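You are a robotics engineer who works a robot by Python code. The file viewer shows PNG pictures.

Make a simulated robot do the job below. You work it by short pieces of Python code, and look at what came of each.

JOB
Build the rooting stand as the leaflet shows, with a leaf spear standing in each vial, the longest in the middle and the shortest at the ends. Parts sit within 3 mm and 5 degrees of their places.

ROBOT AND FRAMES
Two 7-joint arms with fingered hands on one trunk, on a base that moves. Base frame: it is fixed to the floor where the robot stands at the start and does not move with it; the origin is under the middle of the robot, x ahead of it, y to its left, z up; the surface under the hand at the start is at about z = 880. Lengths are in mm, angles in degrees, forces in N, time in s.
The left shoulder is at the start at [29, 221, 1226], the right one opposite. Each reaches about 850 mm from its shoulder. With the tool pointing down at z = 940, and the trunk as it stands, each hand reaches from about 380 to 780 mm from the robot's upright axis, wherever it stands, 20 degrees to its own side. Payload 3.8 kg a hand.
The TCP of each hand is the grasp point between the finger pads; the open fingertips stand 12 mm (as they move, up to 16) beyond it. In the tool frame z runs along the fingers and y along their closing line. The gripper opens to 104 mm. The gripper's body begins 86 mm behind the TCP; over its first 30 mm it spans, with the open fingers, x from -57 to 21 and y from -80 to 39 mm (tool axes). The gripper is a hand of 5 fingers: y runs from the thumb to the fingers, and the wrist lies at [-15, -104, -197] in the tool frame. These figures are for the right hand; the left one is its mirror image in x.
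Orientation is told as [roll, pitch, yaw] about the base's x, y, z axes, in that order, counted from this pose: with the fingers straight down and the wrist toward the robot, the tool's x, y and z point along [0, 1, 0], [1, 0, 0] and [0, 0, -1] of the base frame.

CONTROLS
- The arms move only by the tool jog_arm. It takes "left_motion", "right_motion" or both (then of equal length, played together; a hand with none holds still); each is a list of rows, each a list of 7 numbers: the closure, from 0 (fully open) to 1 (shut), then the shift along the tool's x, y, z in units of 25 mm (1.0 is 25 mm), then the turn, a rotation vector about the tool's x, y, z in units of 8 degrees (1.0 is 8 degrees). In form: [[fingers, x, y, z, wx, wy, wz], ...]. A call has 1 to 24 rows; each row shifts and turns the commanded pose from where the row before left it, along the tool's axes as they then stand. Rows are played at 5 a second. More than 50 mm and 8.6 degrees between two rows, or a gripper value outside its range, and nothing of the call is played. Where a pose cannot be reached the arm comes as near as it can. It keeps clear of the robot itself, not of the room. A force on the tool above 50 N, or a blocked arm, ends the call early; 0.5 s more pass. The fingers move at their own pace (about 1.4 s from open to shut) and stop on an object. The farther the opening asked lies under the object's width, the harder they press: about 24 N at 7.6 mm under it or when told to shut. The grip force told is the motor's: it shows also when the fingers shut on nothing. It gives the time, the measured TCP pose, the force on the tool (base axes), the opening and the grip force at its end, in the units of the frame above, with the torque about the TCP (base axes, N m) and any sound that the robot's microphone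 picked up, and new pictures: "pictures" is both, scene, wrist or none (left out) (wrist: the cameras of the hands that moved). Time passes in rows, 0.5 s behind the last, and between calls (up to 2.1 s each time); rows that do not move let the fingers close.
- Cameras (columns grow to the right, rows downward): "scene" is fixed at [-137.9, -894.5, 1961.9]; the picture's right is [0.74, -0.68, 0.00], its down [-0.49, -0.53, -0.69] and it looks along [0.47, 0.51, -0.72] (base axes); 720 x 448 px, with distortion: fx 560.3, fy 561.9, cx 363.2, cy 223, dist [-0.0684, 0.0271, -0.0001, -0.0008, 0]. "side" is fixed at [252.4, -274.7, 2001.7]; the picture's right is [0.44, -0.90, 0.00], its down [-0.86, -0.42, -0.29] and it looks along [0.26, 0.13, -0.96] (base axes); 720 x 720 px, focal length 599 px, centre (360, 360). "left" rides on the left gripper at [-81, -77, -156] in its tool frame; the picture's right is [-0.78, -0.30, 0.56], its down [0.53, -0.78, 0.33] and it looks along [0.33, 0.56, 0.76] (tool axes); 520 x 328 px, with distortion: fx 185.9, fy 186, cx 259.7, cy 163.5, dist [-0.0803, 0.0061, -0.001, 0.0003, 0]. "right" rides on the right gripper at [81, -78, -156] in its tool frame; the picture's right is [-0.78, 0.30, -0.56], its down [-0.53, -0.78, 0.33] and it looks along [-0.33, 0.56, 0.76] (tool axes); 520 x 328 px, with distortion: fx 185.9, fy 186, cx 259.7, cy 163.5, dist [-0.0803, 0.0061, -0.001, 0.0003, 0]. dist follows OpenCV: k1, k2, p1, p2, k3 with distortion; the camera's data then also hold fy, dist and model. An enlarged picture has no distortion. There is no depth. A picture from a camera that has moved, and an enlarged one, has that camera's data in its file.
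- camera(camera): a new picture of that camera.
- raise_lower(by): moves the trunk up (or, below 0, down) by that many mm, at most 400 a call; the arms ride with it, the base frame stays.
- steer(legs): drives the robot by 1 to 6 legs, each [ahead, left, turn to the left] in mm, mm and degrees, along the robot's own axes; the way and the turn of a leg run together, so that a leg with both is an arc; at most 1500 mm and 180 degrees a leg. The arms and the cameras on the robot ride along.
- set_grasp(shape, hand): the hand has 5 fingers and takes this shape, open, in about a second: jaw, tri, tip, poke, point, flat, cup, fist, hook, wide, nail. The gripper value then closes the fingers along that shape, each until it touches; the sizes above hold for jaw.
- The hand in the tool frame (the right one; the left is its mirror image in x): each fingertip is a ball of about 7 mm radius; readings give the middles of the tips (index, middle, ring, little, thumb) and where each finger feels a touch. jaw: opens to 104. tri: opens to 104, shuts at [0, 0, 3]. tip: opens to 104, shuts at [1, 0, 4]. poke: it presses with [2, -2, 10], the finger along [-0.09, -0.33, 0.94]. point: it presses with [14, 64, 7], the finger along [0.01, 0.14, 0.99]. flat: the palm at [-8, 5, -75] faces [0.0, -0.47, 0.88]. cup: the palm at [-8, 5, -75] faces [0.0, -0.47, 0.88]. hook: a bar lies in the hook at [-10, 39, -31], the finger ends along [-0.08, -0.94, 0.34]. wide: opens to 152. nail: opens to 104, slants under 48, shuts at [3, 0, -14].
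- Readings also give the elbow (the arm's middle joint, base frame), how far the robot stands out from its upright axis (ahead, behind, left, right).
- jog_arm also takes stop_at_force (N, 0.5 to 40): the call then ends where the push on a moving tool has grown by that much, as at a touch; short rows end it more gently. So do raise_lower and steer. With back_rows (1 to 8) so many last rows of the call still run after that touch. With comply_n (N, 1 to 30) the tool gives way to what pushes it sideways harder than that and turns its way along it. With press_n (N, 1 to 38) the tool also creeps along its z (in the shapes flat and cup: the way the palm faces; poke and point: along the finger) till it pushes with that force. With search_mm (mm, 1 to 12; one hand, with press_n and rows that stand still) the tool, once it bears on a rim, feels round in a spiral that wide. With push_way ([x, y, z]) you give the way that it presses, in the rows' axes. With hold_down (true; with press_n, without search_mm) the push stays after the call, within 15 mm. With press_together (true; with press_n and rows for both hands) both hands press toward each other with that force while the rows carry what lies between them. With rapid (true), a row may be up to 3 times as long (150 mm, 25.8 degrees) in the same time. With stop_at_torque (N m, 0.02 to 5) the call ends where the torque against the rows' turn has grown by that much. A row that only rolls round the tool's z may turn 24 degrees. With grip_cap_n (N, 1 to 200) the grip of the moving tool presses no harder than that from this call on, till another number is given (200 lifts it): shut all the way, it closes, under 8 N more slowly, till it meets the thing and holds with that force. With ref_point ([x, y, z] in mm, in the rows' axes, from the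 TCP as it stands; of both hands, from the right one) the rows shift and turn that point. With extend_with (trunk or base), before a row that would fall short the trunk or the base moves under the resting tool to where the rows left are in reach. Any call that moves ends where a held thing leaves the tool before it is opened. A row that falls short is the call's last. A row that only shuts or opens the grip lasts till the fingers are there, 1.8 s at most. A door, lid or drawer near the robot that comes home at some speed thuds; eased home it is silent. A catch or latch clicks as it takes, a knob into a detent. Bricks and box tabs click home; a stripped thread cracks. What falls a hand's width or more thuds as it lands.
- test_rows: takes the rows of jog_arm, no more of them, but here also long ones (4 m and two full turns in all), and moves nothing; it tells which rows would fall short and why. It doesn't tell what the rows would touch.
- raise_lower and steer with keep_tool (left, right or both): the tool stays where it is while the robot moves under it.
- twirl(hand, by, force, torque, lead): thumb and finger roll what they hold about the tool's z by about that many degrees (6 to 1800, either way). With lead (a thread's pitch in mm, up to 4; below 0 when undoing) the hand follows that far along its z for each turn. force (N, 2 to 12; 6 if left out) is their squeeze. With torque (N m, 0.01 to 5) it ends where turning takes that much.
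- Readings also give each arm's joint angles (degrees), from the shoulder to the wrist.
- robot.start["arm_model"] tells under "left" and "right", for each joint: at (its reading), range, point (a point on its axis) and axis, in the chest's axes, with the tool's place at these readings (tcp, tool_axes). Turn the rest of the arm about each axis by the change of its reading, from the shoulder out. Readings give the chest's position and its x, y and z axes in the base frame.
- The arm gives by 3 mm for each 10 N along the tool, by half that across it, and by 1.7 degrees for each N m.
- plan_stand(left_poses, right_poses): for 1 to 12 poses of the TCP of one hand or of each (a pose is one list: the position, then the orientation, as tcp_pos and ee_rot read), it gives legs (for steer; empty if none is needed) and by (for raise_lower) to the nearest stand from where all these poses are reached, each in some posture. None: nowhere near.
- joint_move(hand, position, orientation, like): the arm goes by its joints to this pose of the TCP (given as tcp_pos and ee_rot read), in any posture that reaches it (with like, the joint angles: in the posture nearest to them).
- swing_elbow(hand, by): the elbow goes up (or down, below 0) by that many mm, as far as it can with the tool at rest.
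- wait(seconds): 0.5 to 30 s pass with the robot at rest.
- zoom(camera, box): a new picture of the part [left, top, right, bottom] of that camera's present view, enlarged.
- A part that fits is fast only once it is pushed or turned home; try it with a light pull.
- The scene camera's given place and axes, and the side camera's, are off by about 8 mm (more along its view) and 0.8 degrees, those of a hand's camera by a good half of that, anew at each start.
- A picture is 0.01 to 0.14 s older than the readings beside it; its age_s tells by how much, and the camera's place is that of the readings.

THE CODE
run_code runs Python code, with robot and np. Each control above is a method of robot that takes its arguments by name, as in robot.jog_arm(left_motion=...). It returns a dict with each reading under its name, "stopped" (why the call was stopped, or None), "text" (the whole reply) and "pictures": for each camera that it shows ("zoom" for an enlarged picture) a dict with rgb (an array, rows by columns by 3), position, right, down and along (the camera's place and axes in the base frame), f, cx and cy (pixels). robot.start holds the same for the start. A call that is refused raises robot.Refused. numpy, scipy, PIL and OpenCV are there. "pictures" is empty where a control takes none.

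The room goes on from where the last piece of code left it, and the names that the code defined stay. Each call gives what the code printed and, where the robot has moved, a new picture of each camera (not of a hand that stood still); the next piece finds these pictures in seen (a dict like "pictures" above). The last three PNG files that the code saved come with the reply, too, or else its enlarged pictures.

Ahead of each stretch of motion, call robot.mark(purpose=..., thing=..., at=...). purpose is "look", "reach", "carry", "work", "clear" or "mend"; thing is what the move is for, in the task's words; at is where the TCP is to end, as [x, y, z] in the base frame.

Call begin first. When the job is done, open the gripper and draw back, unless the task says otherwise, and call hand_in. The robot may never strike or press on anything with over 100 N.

Request:
begin()

```text
The code runs in /workdir/runs/start0.
clock: 0.0
left_tcp_pos: [571.9, 168.3, 1145.7]
left_ee_rot: [0.0, 0.0, 0.0]
left_ft_force: [-0.1, 0.7, -0.8]
left_ft_torque: [0.0, 0.0, 0.01]
left_width: 103.5
left_finger_force: 0.1
left_shape: jaw
left_fingertips: [[-5.9, 58.6, 3.0], [11.3, 58.9, 3.8], [27.7, 60.0, 0.0], [43.1, 56.9, -17.9], [-0.7, -59.5, 2.0]]
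left_joint angles: [83.3, 41.7, -57.1, 97.1, 56.6, -91.4, 44.8]
left_elbow: [261.3, 396.9, 1197.3]
right_tcp_pos: [495.2, -248.4, 1141.0]
right_ee_rot: [0.0, 0.0, -0.1]
right_ft_force: [-0.5, 0.5, 1.0]
right_ft_torque: [0.02, -0.01, -0.01]
right_width: 103.7
right_finger_force: 0.1
right_shape: jaw
right_fingertips: [[6.3, 57.8, 3.2], [-10.9, 59.2, 3.6], [-28.4, 59.1, -0.9], [-42.4, 57.1, -19.7], [-0.4, -58.4, 1.8]]
right_joint angles: [66.6, 58.9, -38.4, 115.8, -118.7, 94.6, -138.4]
right_elbow: [189.4, -464.0, 1170.0]
trunk travel left (down, up): [-300.0, 156.0]
robot x, y, heading: [-0.8, 1.8, 0.1]
stands out: [648.0, 316.0, 476.0, 541.0]
chest position: [-10.8, -0.6, 1229.0]
chest axes: [[0.9978, 0.0, -0.0661], [0.0, 1.0, 0.0], [0.0661, 0.0, 0.9978]]
at 0 s; pictures: scene, right, left, side
```

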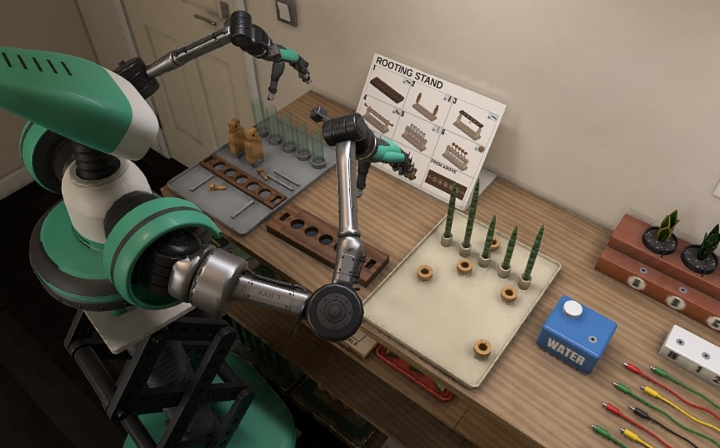

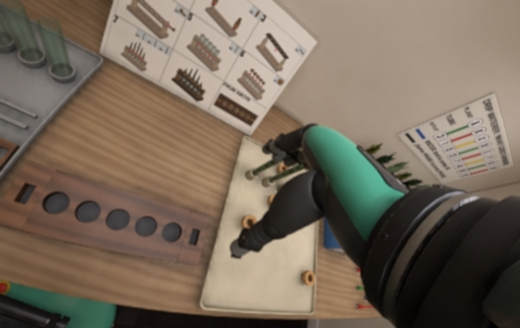

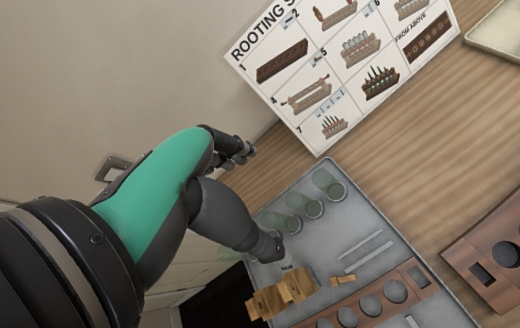

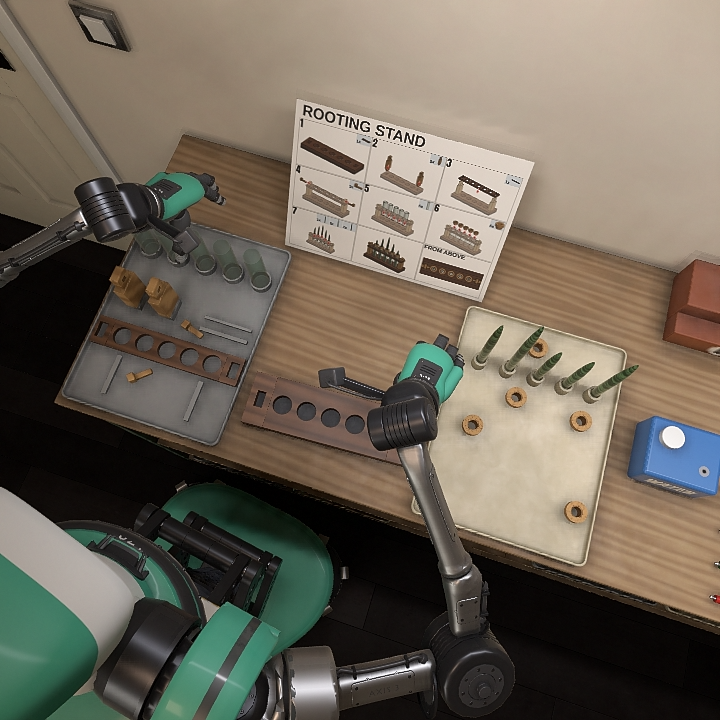

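```python
from PIL import Image
import cv2, os
print(os.getcwd())
print(robot.start.keys())
for k,v in robot.start['pictures'].items():
    print(k,{a:(b if a!='rgb' else b.shape) for a,b in v.items()})
def Z(cam,box,name):
    r=robot.zoom(camera=cam,box=box)
    p=r['pictures']['zoom']
    Image.fromarray(p['rgb']).save(name+'.png')
    print(name,p['rgb'].shape,{a:b for a,b in p.items() if a!='rgb'})
    return p
a=Z('side',[280,90,540,310],'leaf')
b=Z('side',[290,110,410,230],'leaf1')
c=Z('side',[400,130,530,260],'leaf2')
print(robot.start['arm_model'])
```

```text
/workdir/runs/start0
dict_keys(['stopped', 'text', 'clock', 'left_tcp_pos', 'left_ee_rot', 'left_ft_force', 'left_ft_torque', 'left_width', 'left_finger_force', 'left_shape', 'left_fingertips', 'left_joint angles', 'left_elbow', 'right_tcp_pos', 'right_ee_rot', 'right_ft_force', 'right_ft_torque', 'right_width', 'right_finger_force', 'right_shape', 'right_fingertips', 'right_joint angles', 'right_elbow', 'trunk travel left (down, up)', 'robot x, y, heading', 'stands out', 'chest position', 'chest axes', 'pictures', 'arm_model'])
scene {'position': array([-137.9, -894.5, 1961.9]), 'right': array([ 0.7378, -0.6751,  0.    ]), 'down': array([-0.4879, -0.5332, -0.6911]), 'along': array([ 0.4665,  0.5099, -0.7228]), 'f': 560.3, 'cx': 363.2, 'cy': 223.0, 'fy': 561.9, 'dist': array([-0.0684,  0.0271, -0.0001, -0.0008,  0.    ]), 'model': 'radial', 'age_s': 0.042, 'rgb': (448, 720, 3)}
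right {'position': array([ 418. , -166.9, 1296.4]), 'right': array([ 0.2967, -0.7763,  0.5561]), 'down': array([-0.7768, -0.5349, -0.3323]), 'along': array([ 0.5555, -0.3334, -0.7617]), 'f': 185.9, 'cx': 259.7, 'cy': 163.5, 'fy': 186.0, 'dist': array([-0.0803,  0.0061, -0.001 ,  0.0003,  0.    ]), 'model': 'radial', 'age_s': 0.032, 'rgb': (328, 520, 3)}
left {'position': array([ 494.1,   87.2, 1301.9]), 'right': array([-0.2954, -0.7771, -0.5558]), 'down': array([-0.7774,  0.5337, -0.3329]), 'along': array([ 0.5553,  0.3337, -0.7617]), 'f': 185.9, 'cx': 259.7, 'cy': 163.5, 'fy': 186.0, 'dist': array([-0.0803,  0.0061, -0.001 ,  0.0003,  0.    ]), 'model': 'radial', 'age_s': 0.036, 'rgb': (328, 520, 3)}
side {'position': array([ 252.4, -274.7, 2001.7]), 'right': array([ 0.4439, -0.8961,  0.    ]), 'down': array([-0.8566, -0.4243, -0.2936]), 'along': array([ 0.2631,  0.1303, -0.9559]), 'f': 598.6, 'cx': 360.0, 'cy': 360.0, 'age_s': 0.032, 'rgb': (720, 720, 3)}
leaf (720, 720, 3) {'position': array([ 252.4, -274.7, 2001.7]), 'right': array([ 0.4439, -0.8961,  0.    ]), 'down': array([-0.8566, -0.4243, -0.2936]), 'along': array([ 0.2631,  0.1303, -0.9559]), 'f': 1657.7, 'cx': 221.5, 'cy': 803.1, 'age_s': 0.032}
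leaf1 (720, 720, 3) {'position': array([ 252.4, -274.7, 2001.7]), 'right': array([ 0.4439, -0.8961,  0.    ]), 'down': array([-0.8566, -0.4243, -0.2936]), 'along': array([ 0.2631,  0.1303, -0.9559]), 'f': 3591.7, 'cx': 420.0, 'cy': 1500.0, 'age_s': 0.032}
leaf2 (720, 720, 3) {'position': array([ 252.4, -274.7, 2001.7]), 'right': array([ 0.4439, -0.8961,  0.    ]), 'down': array([-0.8566, -0.4243, -0.2936]), 'along': array([ 0.2631,  0.1303, -0.9559]), 'f': 3315.4, 'cx': -221.5, 'cy': 1273.8, 'age_s': 0.032}
{'left': {'at': [83.32, 41.7, -57.08, 97.1, 56.55, -91.4, 44.79], 'range': [[-66.0, 170.0], [-23.0, 147.0], [-147.0, 147.0], [2.0, 144.0], [-164.0, 164.0], [-115.0, 115.0], [-172.0, 172.0]], 'point': [[39.7, 152.1, 0.2], [39.7, 221.1, 0.2], [104.7, 279.4, -7.4], [274.5, 396.9, -11.0], [353.3, 340.2, 38.7], [469.5, 183.1, 146.2], [505.5, 183.1, 104.6]], 'axis': [[0.0, -1.0, 0.0], [0.1161, 0.0, 0.9932], [-0.7416, -0.6653, 0.0867], [0.2616, -0.4057, -0.8757], [-0.5214, 0.7042, -0.482], [-0.5335, -0.7098, -0.4599], [-0.653, 0.0001, 0.7573]], 'slides': [False, False, False, False, False, False, False], 'tcp': [586.7, 168.1, -43.7], 'tool_axes': [[-0.0001, 1.0, -0.0002], [0.9978, 0.0001, 0.0657], [0.0657, -0.0002, -0.9978]]}, 'right': {'at': [66.63, 58.86, -38.4, 115.8, -118.69, 94.59, -138.41], 'range': [[-66.0, 170.0], [-23.0, 147.0], [-147.0, 147.0], [2.0, 144.0], [-164.0, 164.0], [-115.0, 115.0], [-172.0, 172.0]], 'point': [[39.7, -152.1, 0.2], [39.7, -221.1, 0.2], [81.3, -296.1, -17.7], [202.0, -461.5, -44.6], [278.7, -410.7, 14.0], [392.9, -263.1, 136.0], [428.9, -263.2, 94.4]], 'axis': [[0.0, -1.0, 0.0], [-0.3964, 0.0, -0.9181], [0.4748, -0.8559, -0.205], [-0.3697, -0.4053, 0.8361], [0.5124, 0.6617, 0.5473], [-0.5025, 0.7479, -0.4338], [0.6532, -0.0004, -0.7572]], 'slides':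 [False, False, False, False, False, False, False], 'tcp': [510.2, -248.2, -53.9], 'tool_axes': [[0.0002, 1.0, -0.0003], [0.9978, -0.0001, 0.066], [0.066, -0.0003, -0.9978]]}}
at 0 s; pictures: leaf.png, leaf1.png, leaf2.png
```

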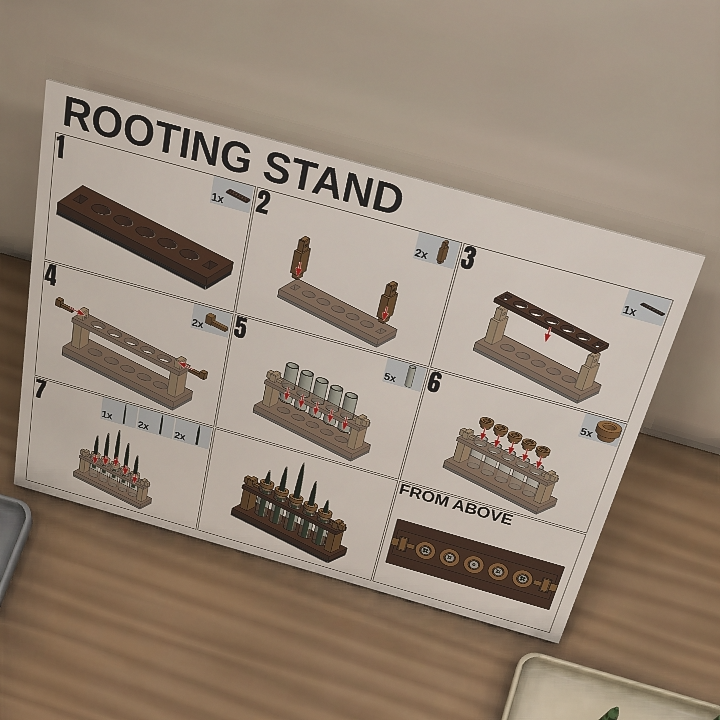

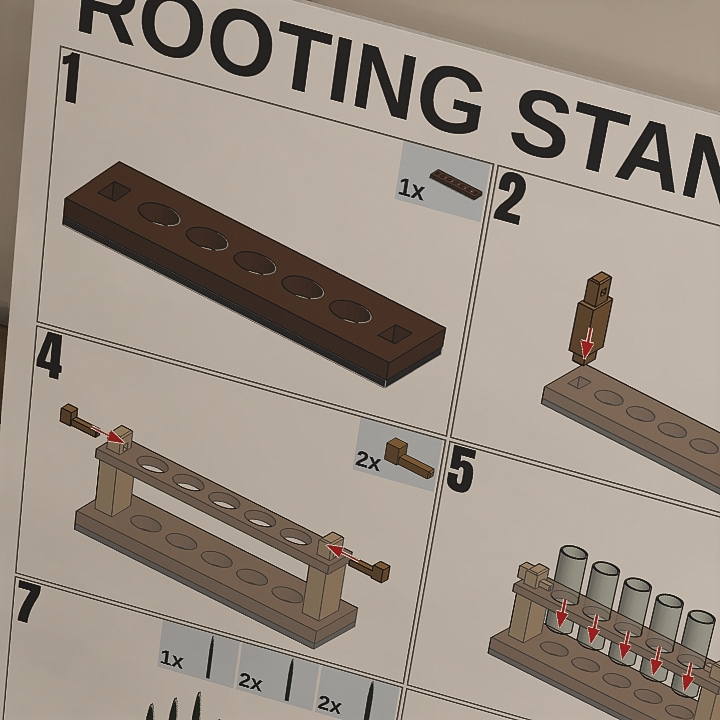

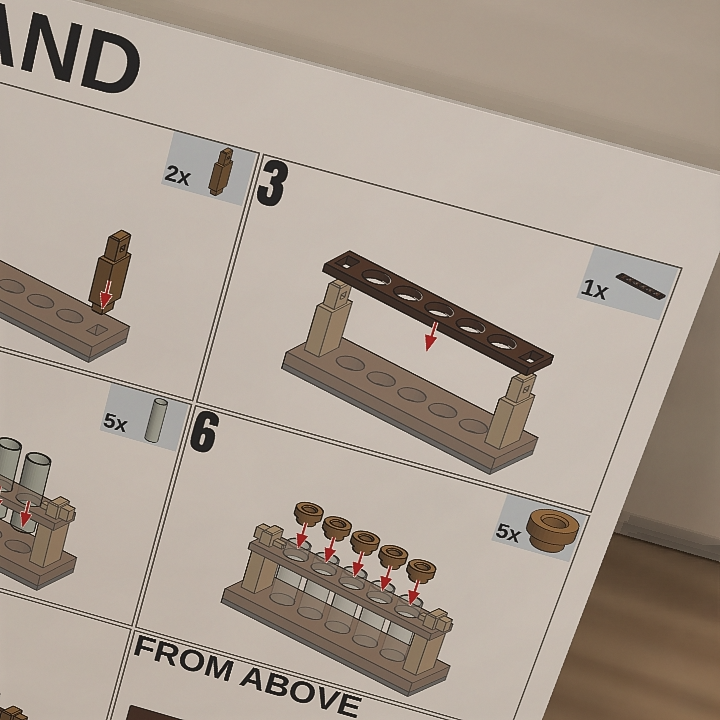

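```python
a=Z('side',[285,205,365,285],'leaf3')
b=Z('side',[350,215,420,285],'leaf4')
c=Z('side',[415,230,495,310],'leaf5')
```

```text
leaf3 (720, 720, 3) {'position': array([ 252.4, -274.7, 2001.7]), 'right': array([ 0.4439, -0.8961,  0.    ]), 'down': array([-0.8566, -0.4243, -0.2936]), 'along': array([ 0.2631,  0.1303, -0.9559]), 'f': 5387.5, 'cx': 675.0, 'cy': 1395.0, 'age_s': 0.032}
leaf4 (720, 720, 3) {'position': array([ 252.4, -274.7, 2001.7]), 'right': array([ 0.4439, -0.8961,  0.    ]), 'down': array([-0.8566, -0.4243, -0.2936]), 'along': array([ 0.2631,  0.1303, -0.9559]), 'f': 6157.1, 'cx': 102.9, 'cy': 1491.4, 'age_s': 0.032}
leaf5 (720, 720, 3) {'position': array([ 252.4, -274.7, 2001.7]), 'right': array([ 0.4439, -0.8961,  0.    ]), 'down': array([-0.8566, -0.4243, -0.2936]), 'along': array([ 0.2631,  0.1303, -0.9559]), 'f': 5387.5, 'cx': -495.0, 'cy': 1170.0, 'age_s': 0.032}
at 0 s; pictures: leaf3.png, leaf4.png, leaf5.png
```

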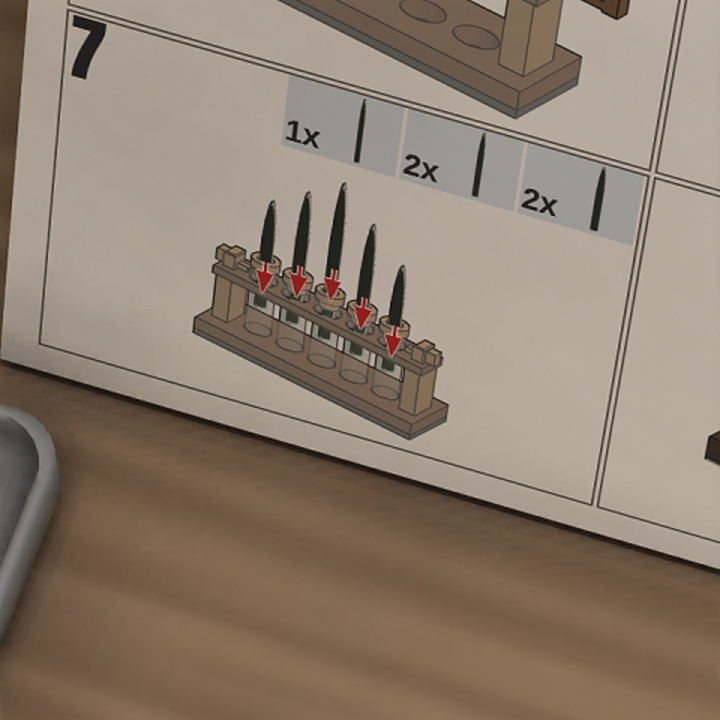

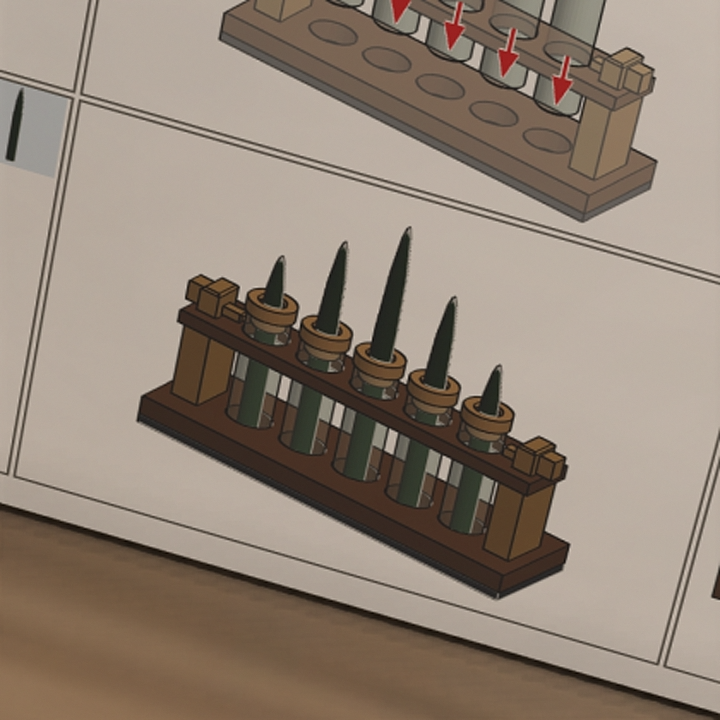

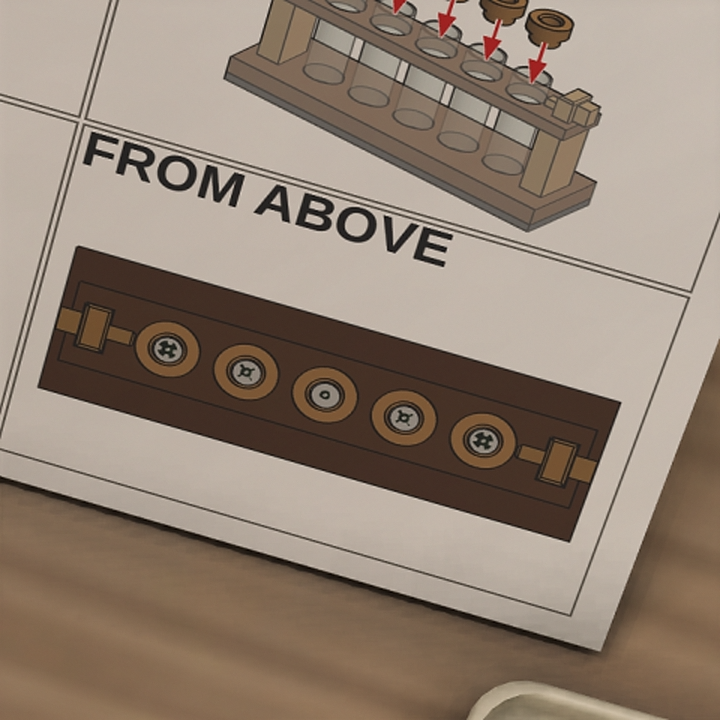

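```python
a=Z('side',[55,210,305,460],'trayL')
b=Z('side',[230,330,430,530],'base')
c=Z('side',[400,300,660,570],'trayR')
```

```text
trayL (720, 720, 3) {'position': array([ 252.4, -274.7, 2001.7]), 'right': array([ 0.4439, -0.8961,  0.    ]), 'down': array([-0.8566, -0.4243, -0.2936]), 'along': array([ 0.2631,  0.1303, -0.9559]), 'f': 1724.0, 'cx': 878.4, 'cy': 432.0, 'age_s': 0.032}
base (720, 720, 3) {'position': array([ 252.4, -274.7, 2001.7]), 'right': array([ 0.4439, -0.8961,  0.    ]), 'down': array([-0.8566, -0.4243, -0.2936]), 'along': array([ 0.2631,  0.1303, -0.9559]), 'f': 2155.0, 'cx': 468.0, 'cy': 108.0, 'age_s': 0.032}
trayR (720, 720, 3) {'position': array([ 252.4, -274.7, 2001.7]), 'right': array([ 0.4439, -0.8961,  0.    ]), 'down': array([-0.8566, -0.4243, -0.2936]), 'along': array([ 0.2631,  0.1303, -0.9559]), 'f': 1596.3, 'cx': -93.3, 'cy': 160.0, 'age_s': 0.032}
at 0 s; pictures: trayL.png, base.png, trayR.png
```

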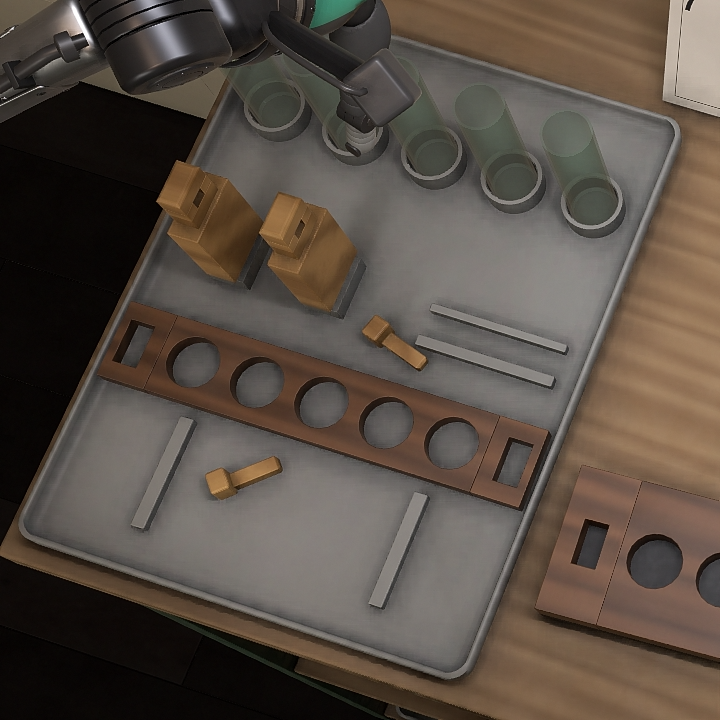

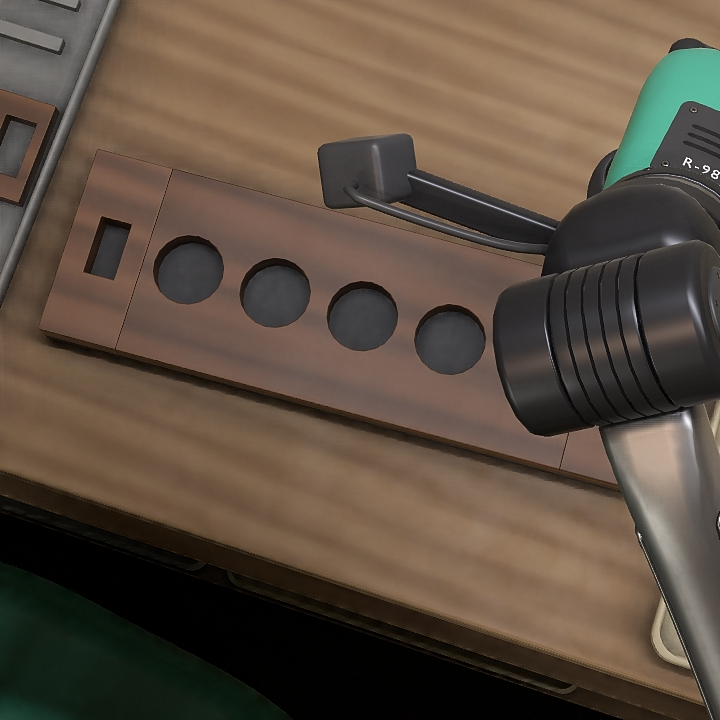

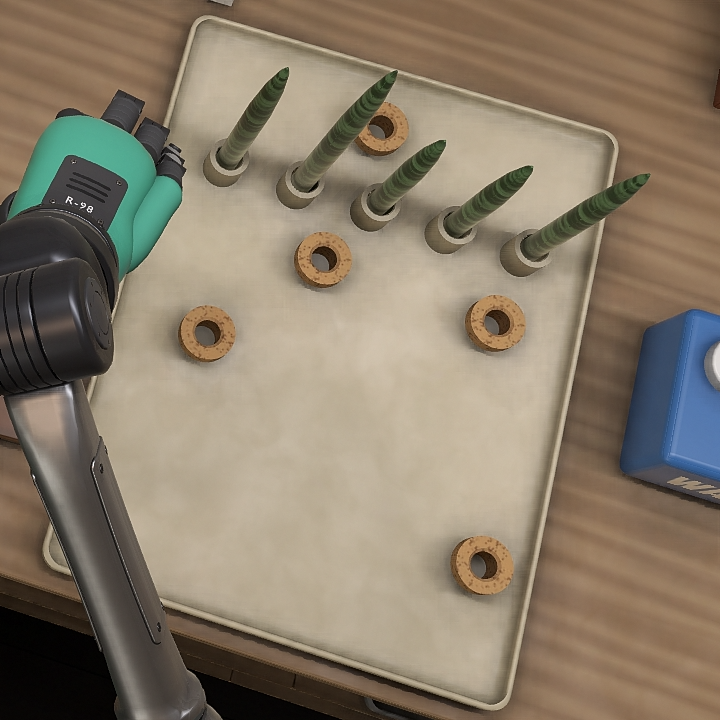

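```python
a=Z('scene',[160,90,340,240],'strayL')
b=Z('scene',[255,180,405,310],'sbase')
c=Z('scene',[400,170,570,370],'strayR')
```

```text
strayL (450, 720, 3) {'position': array([-137.9, -894.5, 1961.9]), 'right': array([ 0.7378, -0.6751,  0.    ]), 'down': array([-0.4879, -0.5332, -0.6911]), 'along': array([ 0.4665,  0.5099, -0.7228]), 'f': 1666.8, 'cx': 700.1, 'cy': 399.0, 'age_s': 0.042}
sbase (450, 720, 3) {'position': array([-137.9, -894.5, 1961.9]), 'right': array([ 0.7378, -0.6751,  0.    ]), 'down': array([-0.4879, -0.5332, -0.6911]), 'along': array([ 0.4665,  0.5099, -0.7228]), 'f': 1938.4, 'cx': 475.4, 'cy': 148.6, 'age_s': 0.042}
strayR (450, 720, 3) {'position': array([-137.9, -894.5, 1961.9]), 'right': array([ 0.7378, -0.6751,  0.    ]), 'down': array([-0.4879, -0.5332, -0.6911]), 'along': array([ 0.4665,  0.5099, -0.7228]), 'f': 1248.0, 'cx': 85.2, 'cy': 118.8, 'age_s': 0.042}
at 0 s; pictures: strayL.png, sbase.png, strayR.png
```

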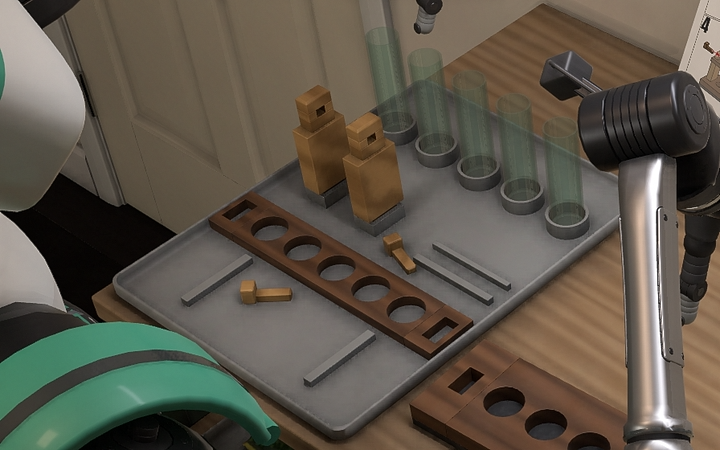

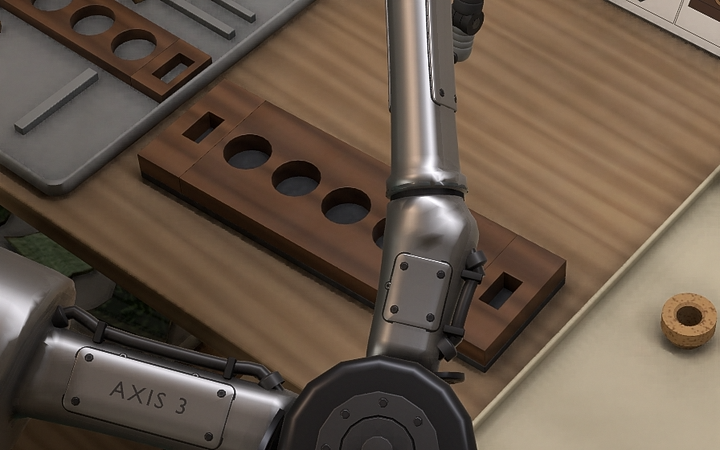

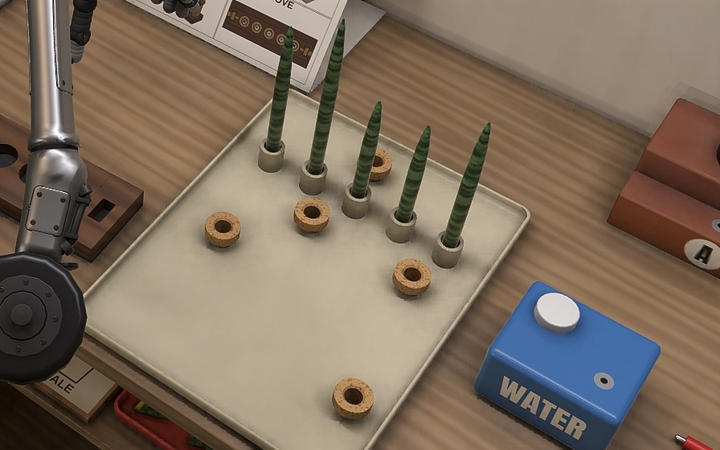

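```python
import pickle, json
PICS={}
def Z(cam,box,name,save=True):
    r=robot.zoom(camera=cam,box=box)
    p=r['pictures']['zoom']; p['cam']=cam
    PICS[name]=p
    if save: Image.fromarray(p['rgb']).save(name+'.png')
    print(name,p['rgb'].shape,p['f'],p['cx'],p['cy'])
    return p
for k,v in robot.start['pictures'].items():
    PICS['start_'+k]=dict(v,cam=k)
Z('side',[85,245,205,365],'s_posts')
Z('scene',[215,108,290,183],'c_posts')
Z('left',[230,230,380,328],'l_posts')
```

```text
s_posts (720, 720, 3) 3591.7 1650.0 690.0
c_posts (450, 720, 3) 3337.3 1022.4 687.8
l_posts (327, 520, 3) 518.1 116.5 -187.9
at 0 s; pictures: s_posts.png, c_posts.png, l_posts.png
```

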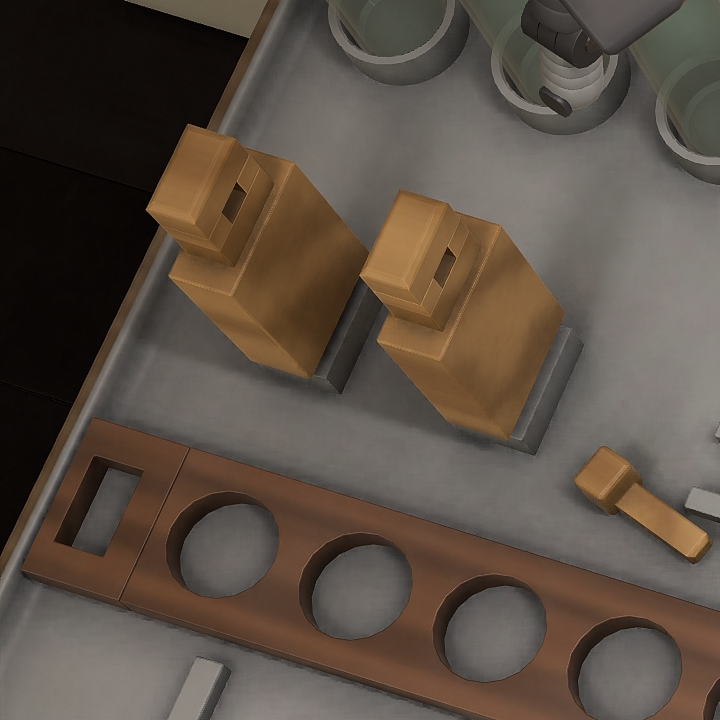

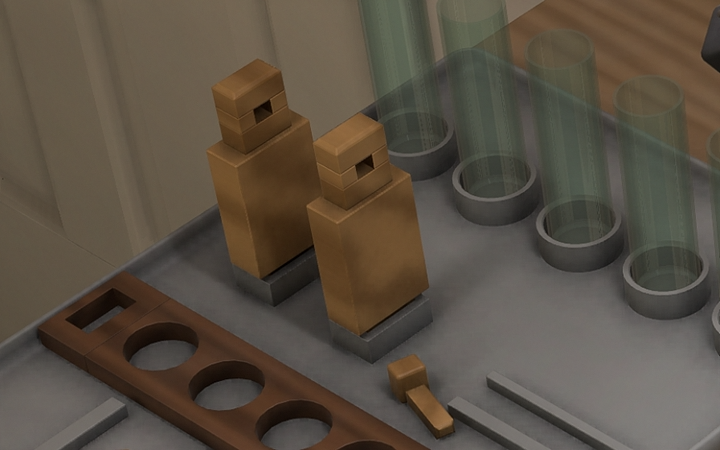

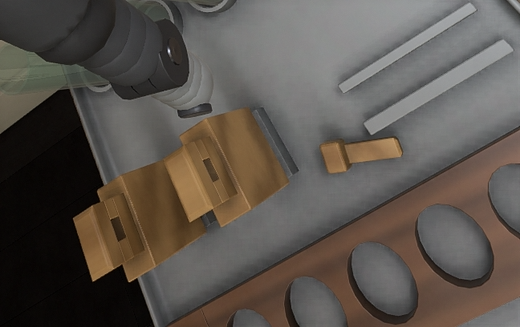

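```python
Z('side',[190,335,310,455],'s_mid')
Z('scene',[225,175,325,250],'c_mid')
Z('left',[400,190,520,328],'l_mid')
```

```text
s_mid (720, 720, 3) 3591.7 1020.0 150.0
c_mid (450, 720, 3) 3356.0 889.9 287.9
l_mid (327, 520, 3) 317.8 -86.0 -48.0
at 0 s; pictures: s_mid.png, c_mid.png, l_mid.png
```

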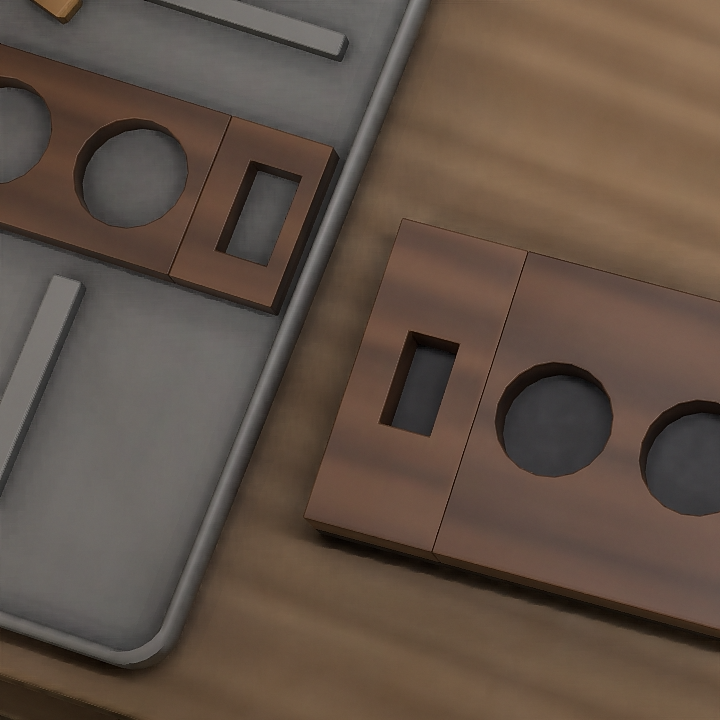

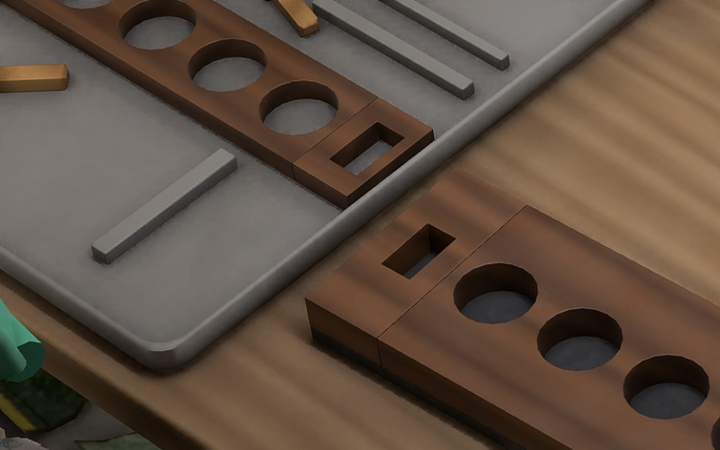

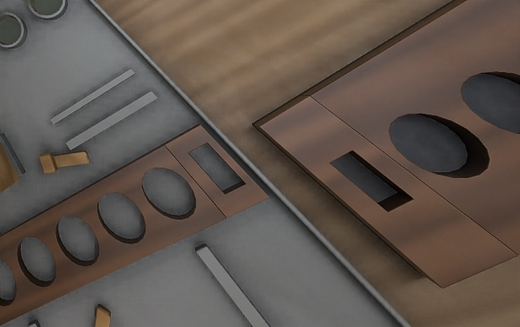

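```python
Z('right',[0,150,130,250],'r_baseL')
Z('right',[110,180,240,280],'r_baseR')
Z('scene',[320,225,420,300],'c_baseR')
```

```text
r_baseL (327, 520, 3) 484.2 862.9 41.2
r_baseR (327, 520, 3) 542.3 529.7 -48.2
c_baseR (450, 720, 3) 3363.4 318.7 -12.2
at 0 s; pictures: r_baseL.png, r_baseR.png, c_baseR.png
```

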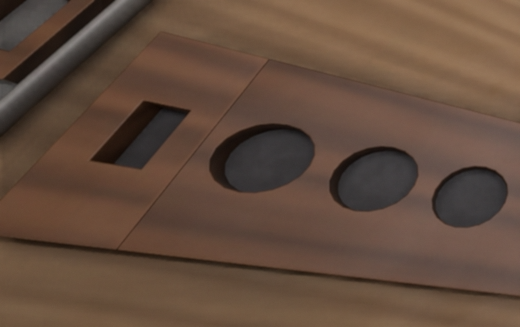

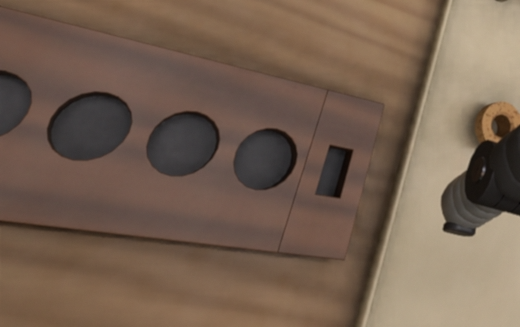

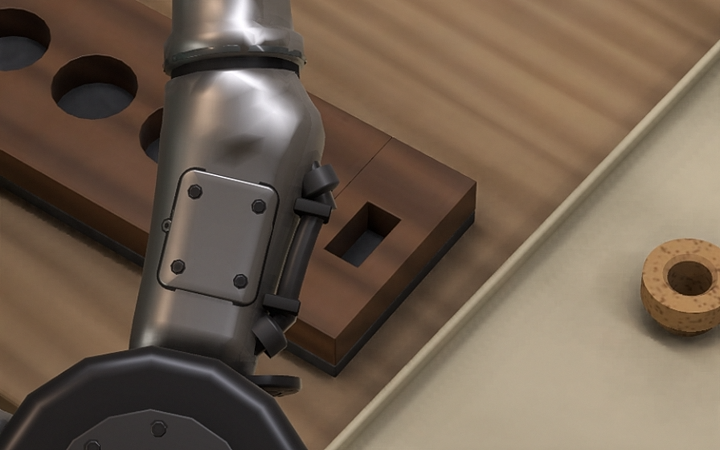

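```python
Z('side',[80,320,200,440],'s_pinA')
Z('scene',[175,145,275,220],'c_pinA')
Z('left',[320,230,450,328],'l_rail')
```

```text
s_pinA (720, 720, 3) 3591.7 1680.0 240.0
c_pinA (450, 720, 3) 3344.8 1189.7 467.9
l_rail (327, 520, 3) 462.9 -102.8 -168.9
at 0 s; pictures: s_pinA.png, c_pinA.png, l_rail.png
```

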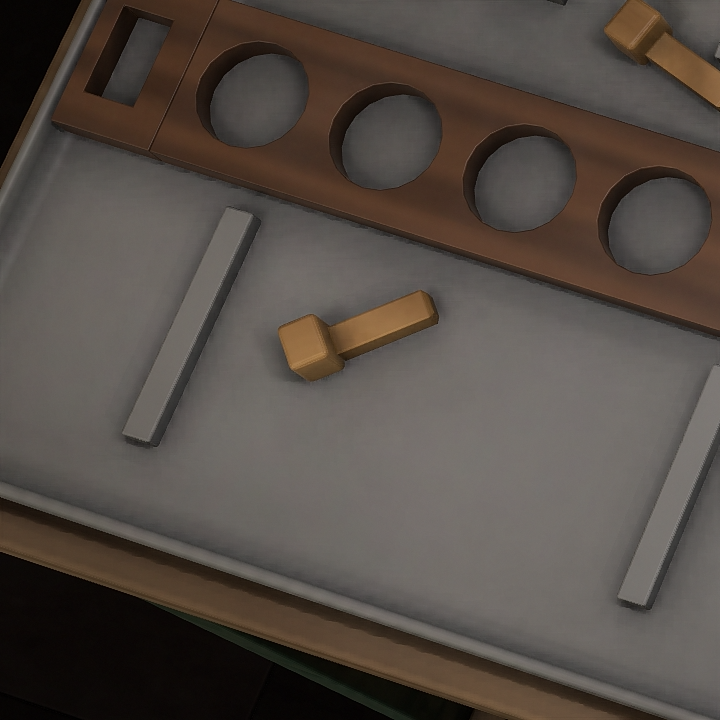

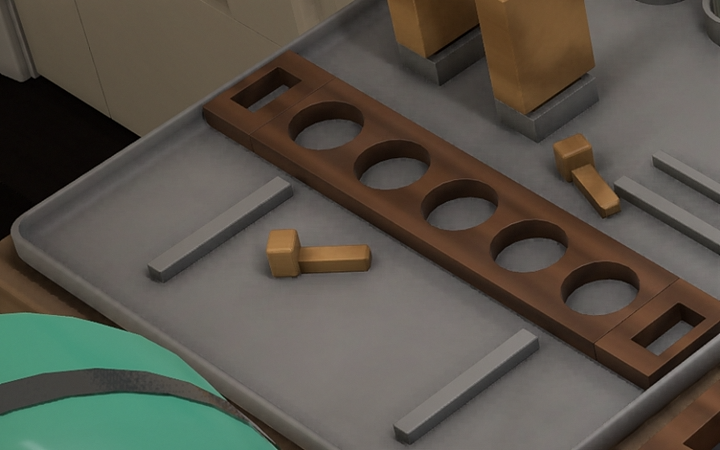

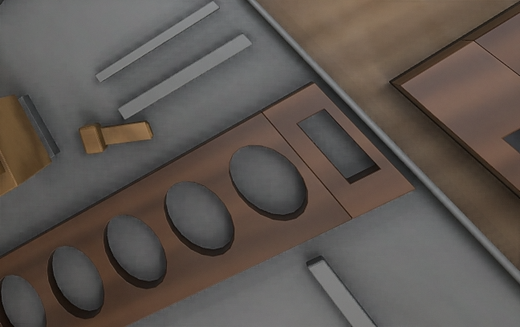

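```python
Z('side',[170,215,290,335],'s_vials')
Z('scene',[245,90,345,180],'c_vials')
Z('left',[250,150,370,250],'l_vials')
```

```text
s_vials (720, 720, 3) 3591.7 1140.0 870.0
c_vials (450, 720, 3) 2784.7 700.6 663.0
l_vials (327, 520, 3) 580.7 94.4 43.0
at 0 s; pictures: s_vials.png, c_vials.png, l_vials.png
```

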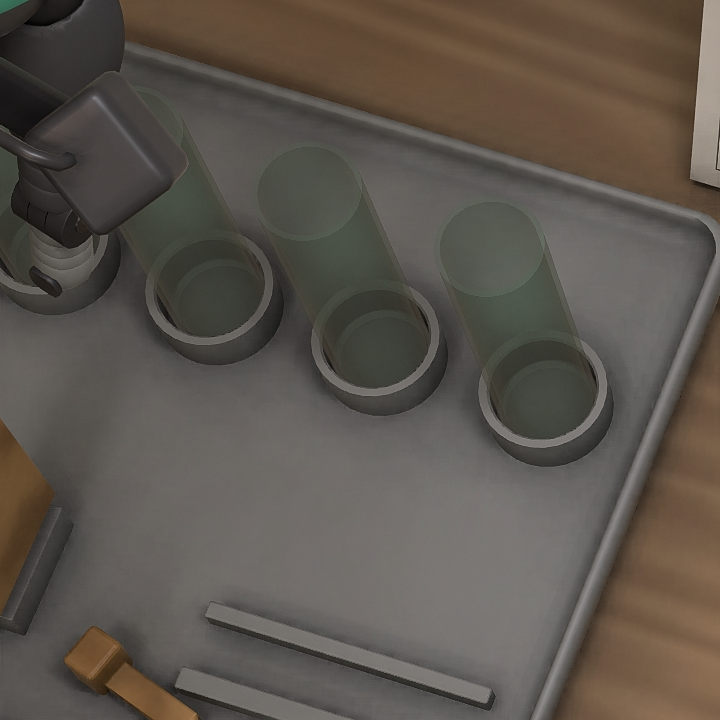

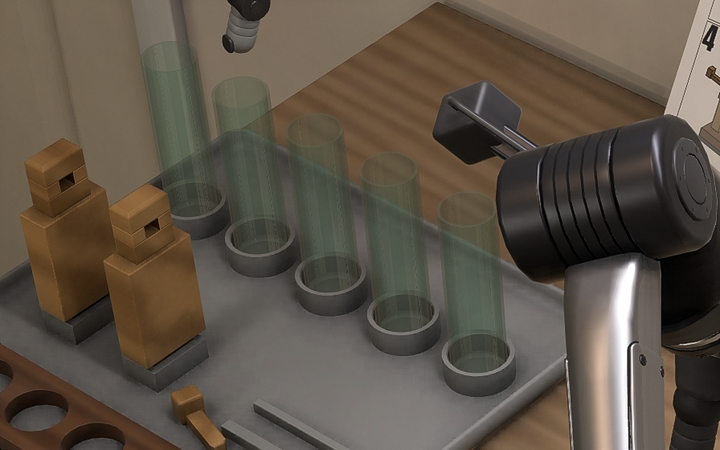

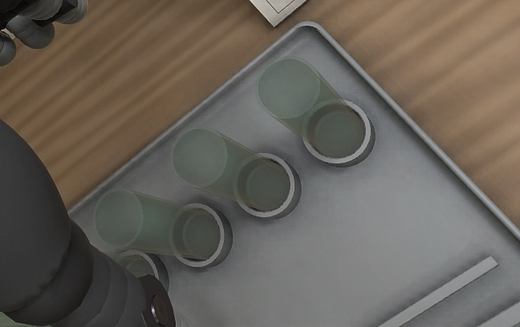

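```python
Z('side',[450,315,570,435],'s_spA')
Z('side',[530,330,650,450],'s_spB')
Z('scene',[405,175,555,305],'c_sp')
```

```text
s_spA (720, 720, 3) 3591.7 -540.0 270.0
s_spB (720, 720, 3) 3591.7 -1020.0 180.0
c_sp (450, 720, 3) 1927.2 -45.2 165.8
at 0 s; pictures: s_spA.png, s_spB.png, c_sp.png
```

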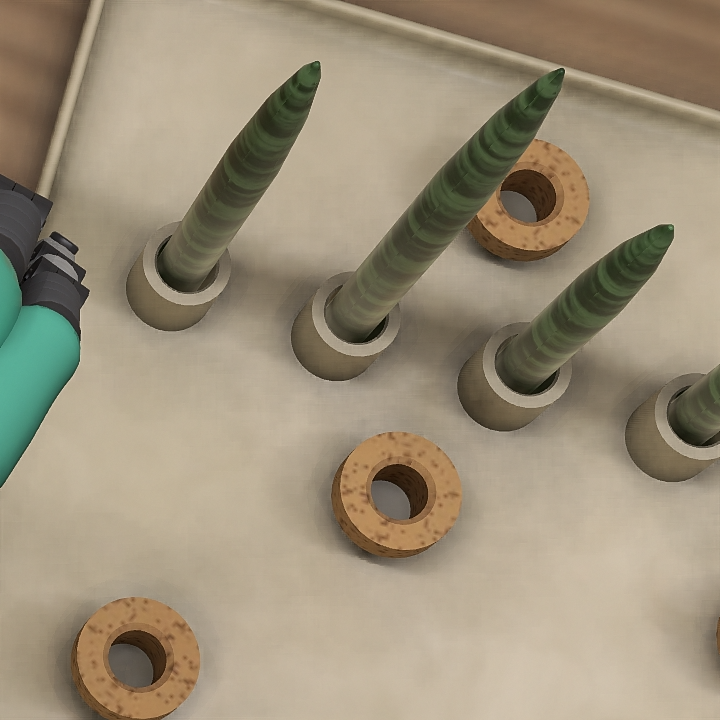

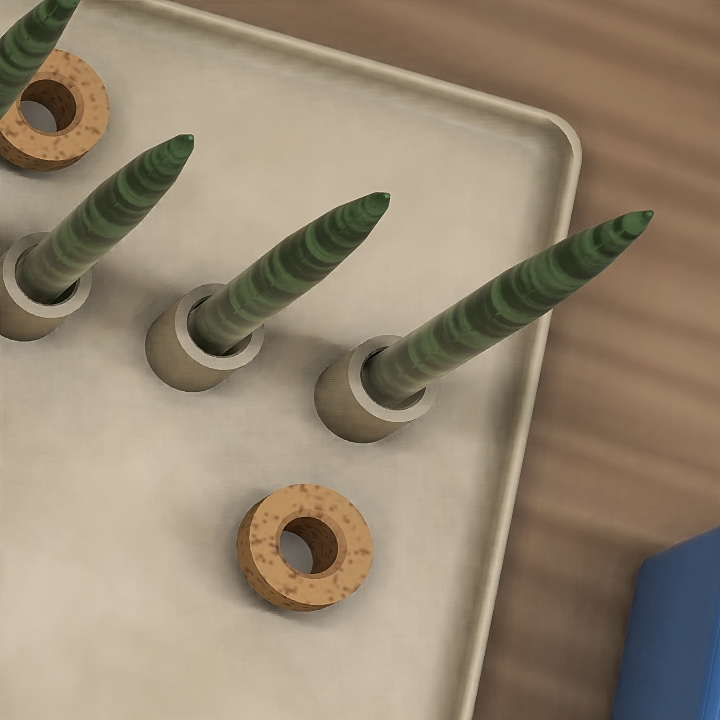

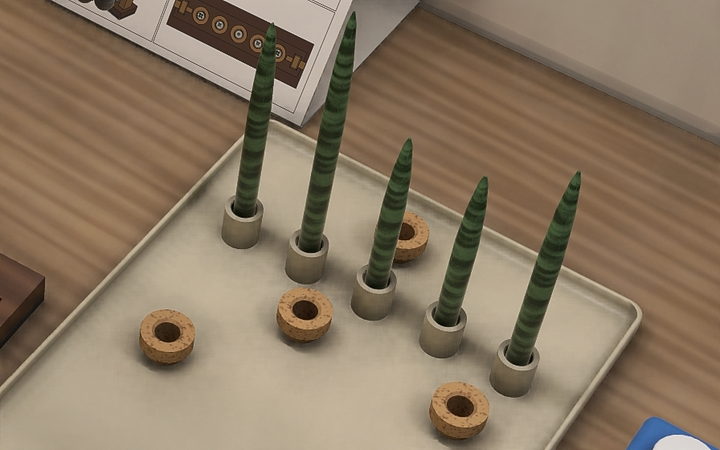

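```python
Z('scene',[345,45,515,215],'c_leaf')
Z('right',[90,0,330,145],'r_leaf')
Z('left',[215,0,470,165],'l_leaf')
```

```text
c_leaf (450, 720, 3) 1469.2 182.3 470.8
r_leaf (327, 520, 3) 352.0 375.9 361.7
l_leaf (327, 520, 3) 300.8 89.9 323.9
at 0 s; pictures: c_leaf.png, r_leaf.png, l_leaf.png
```

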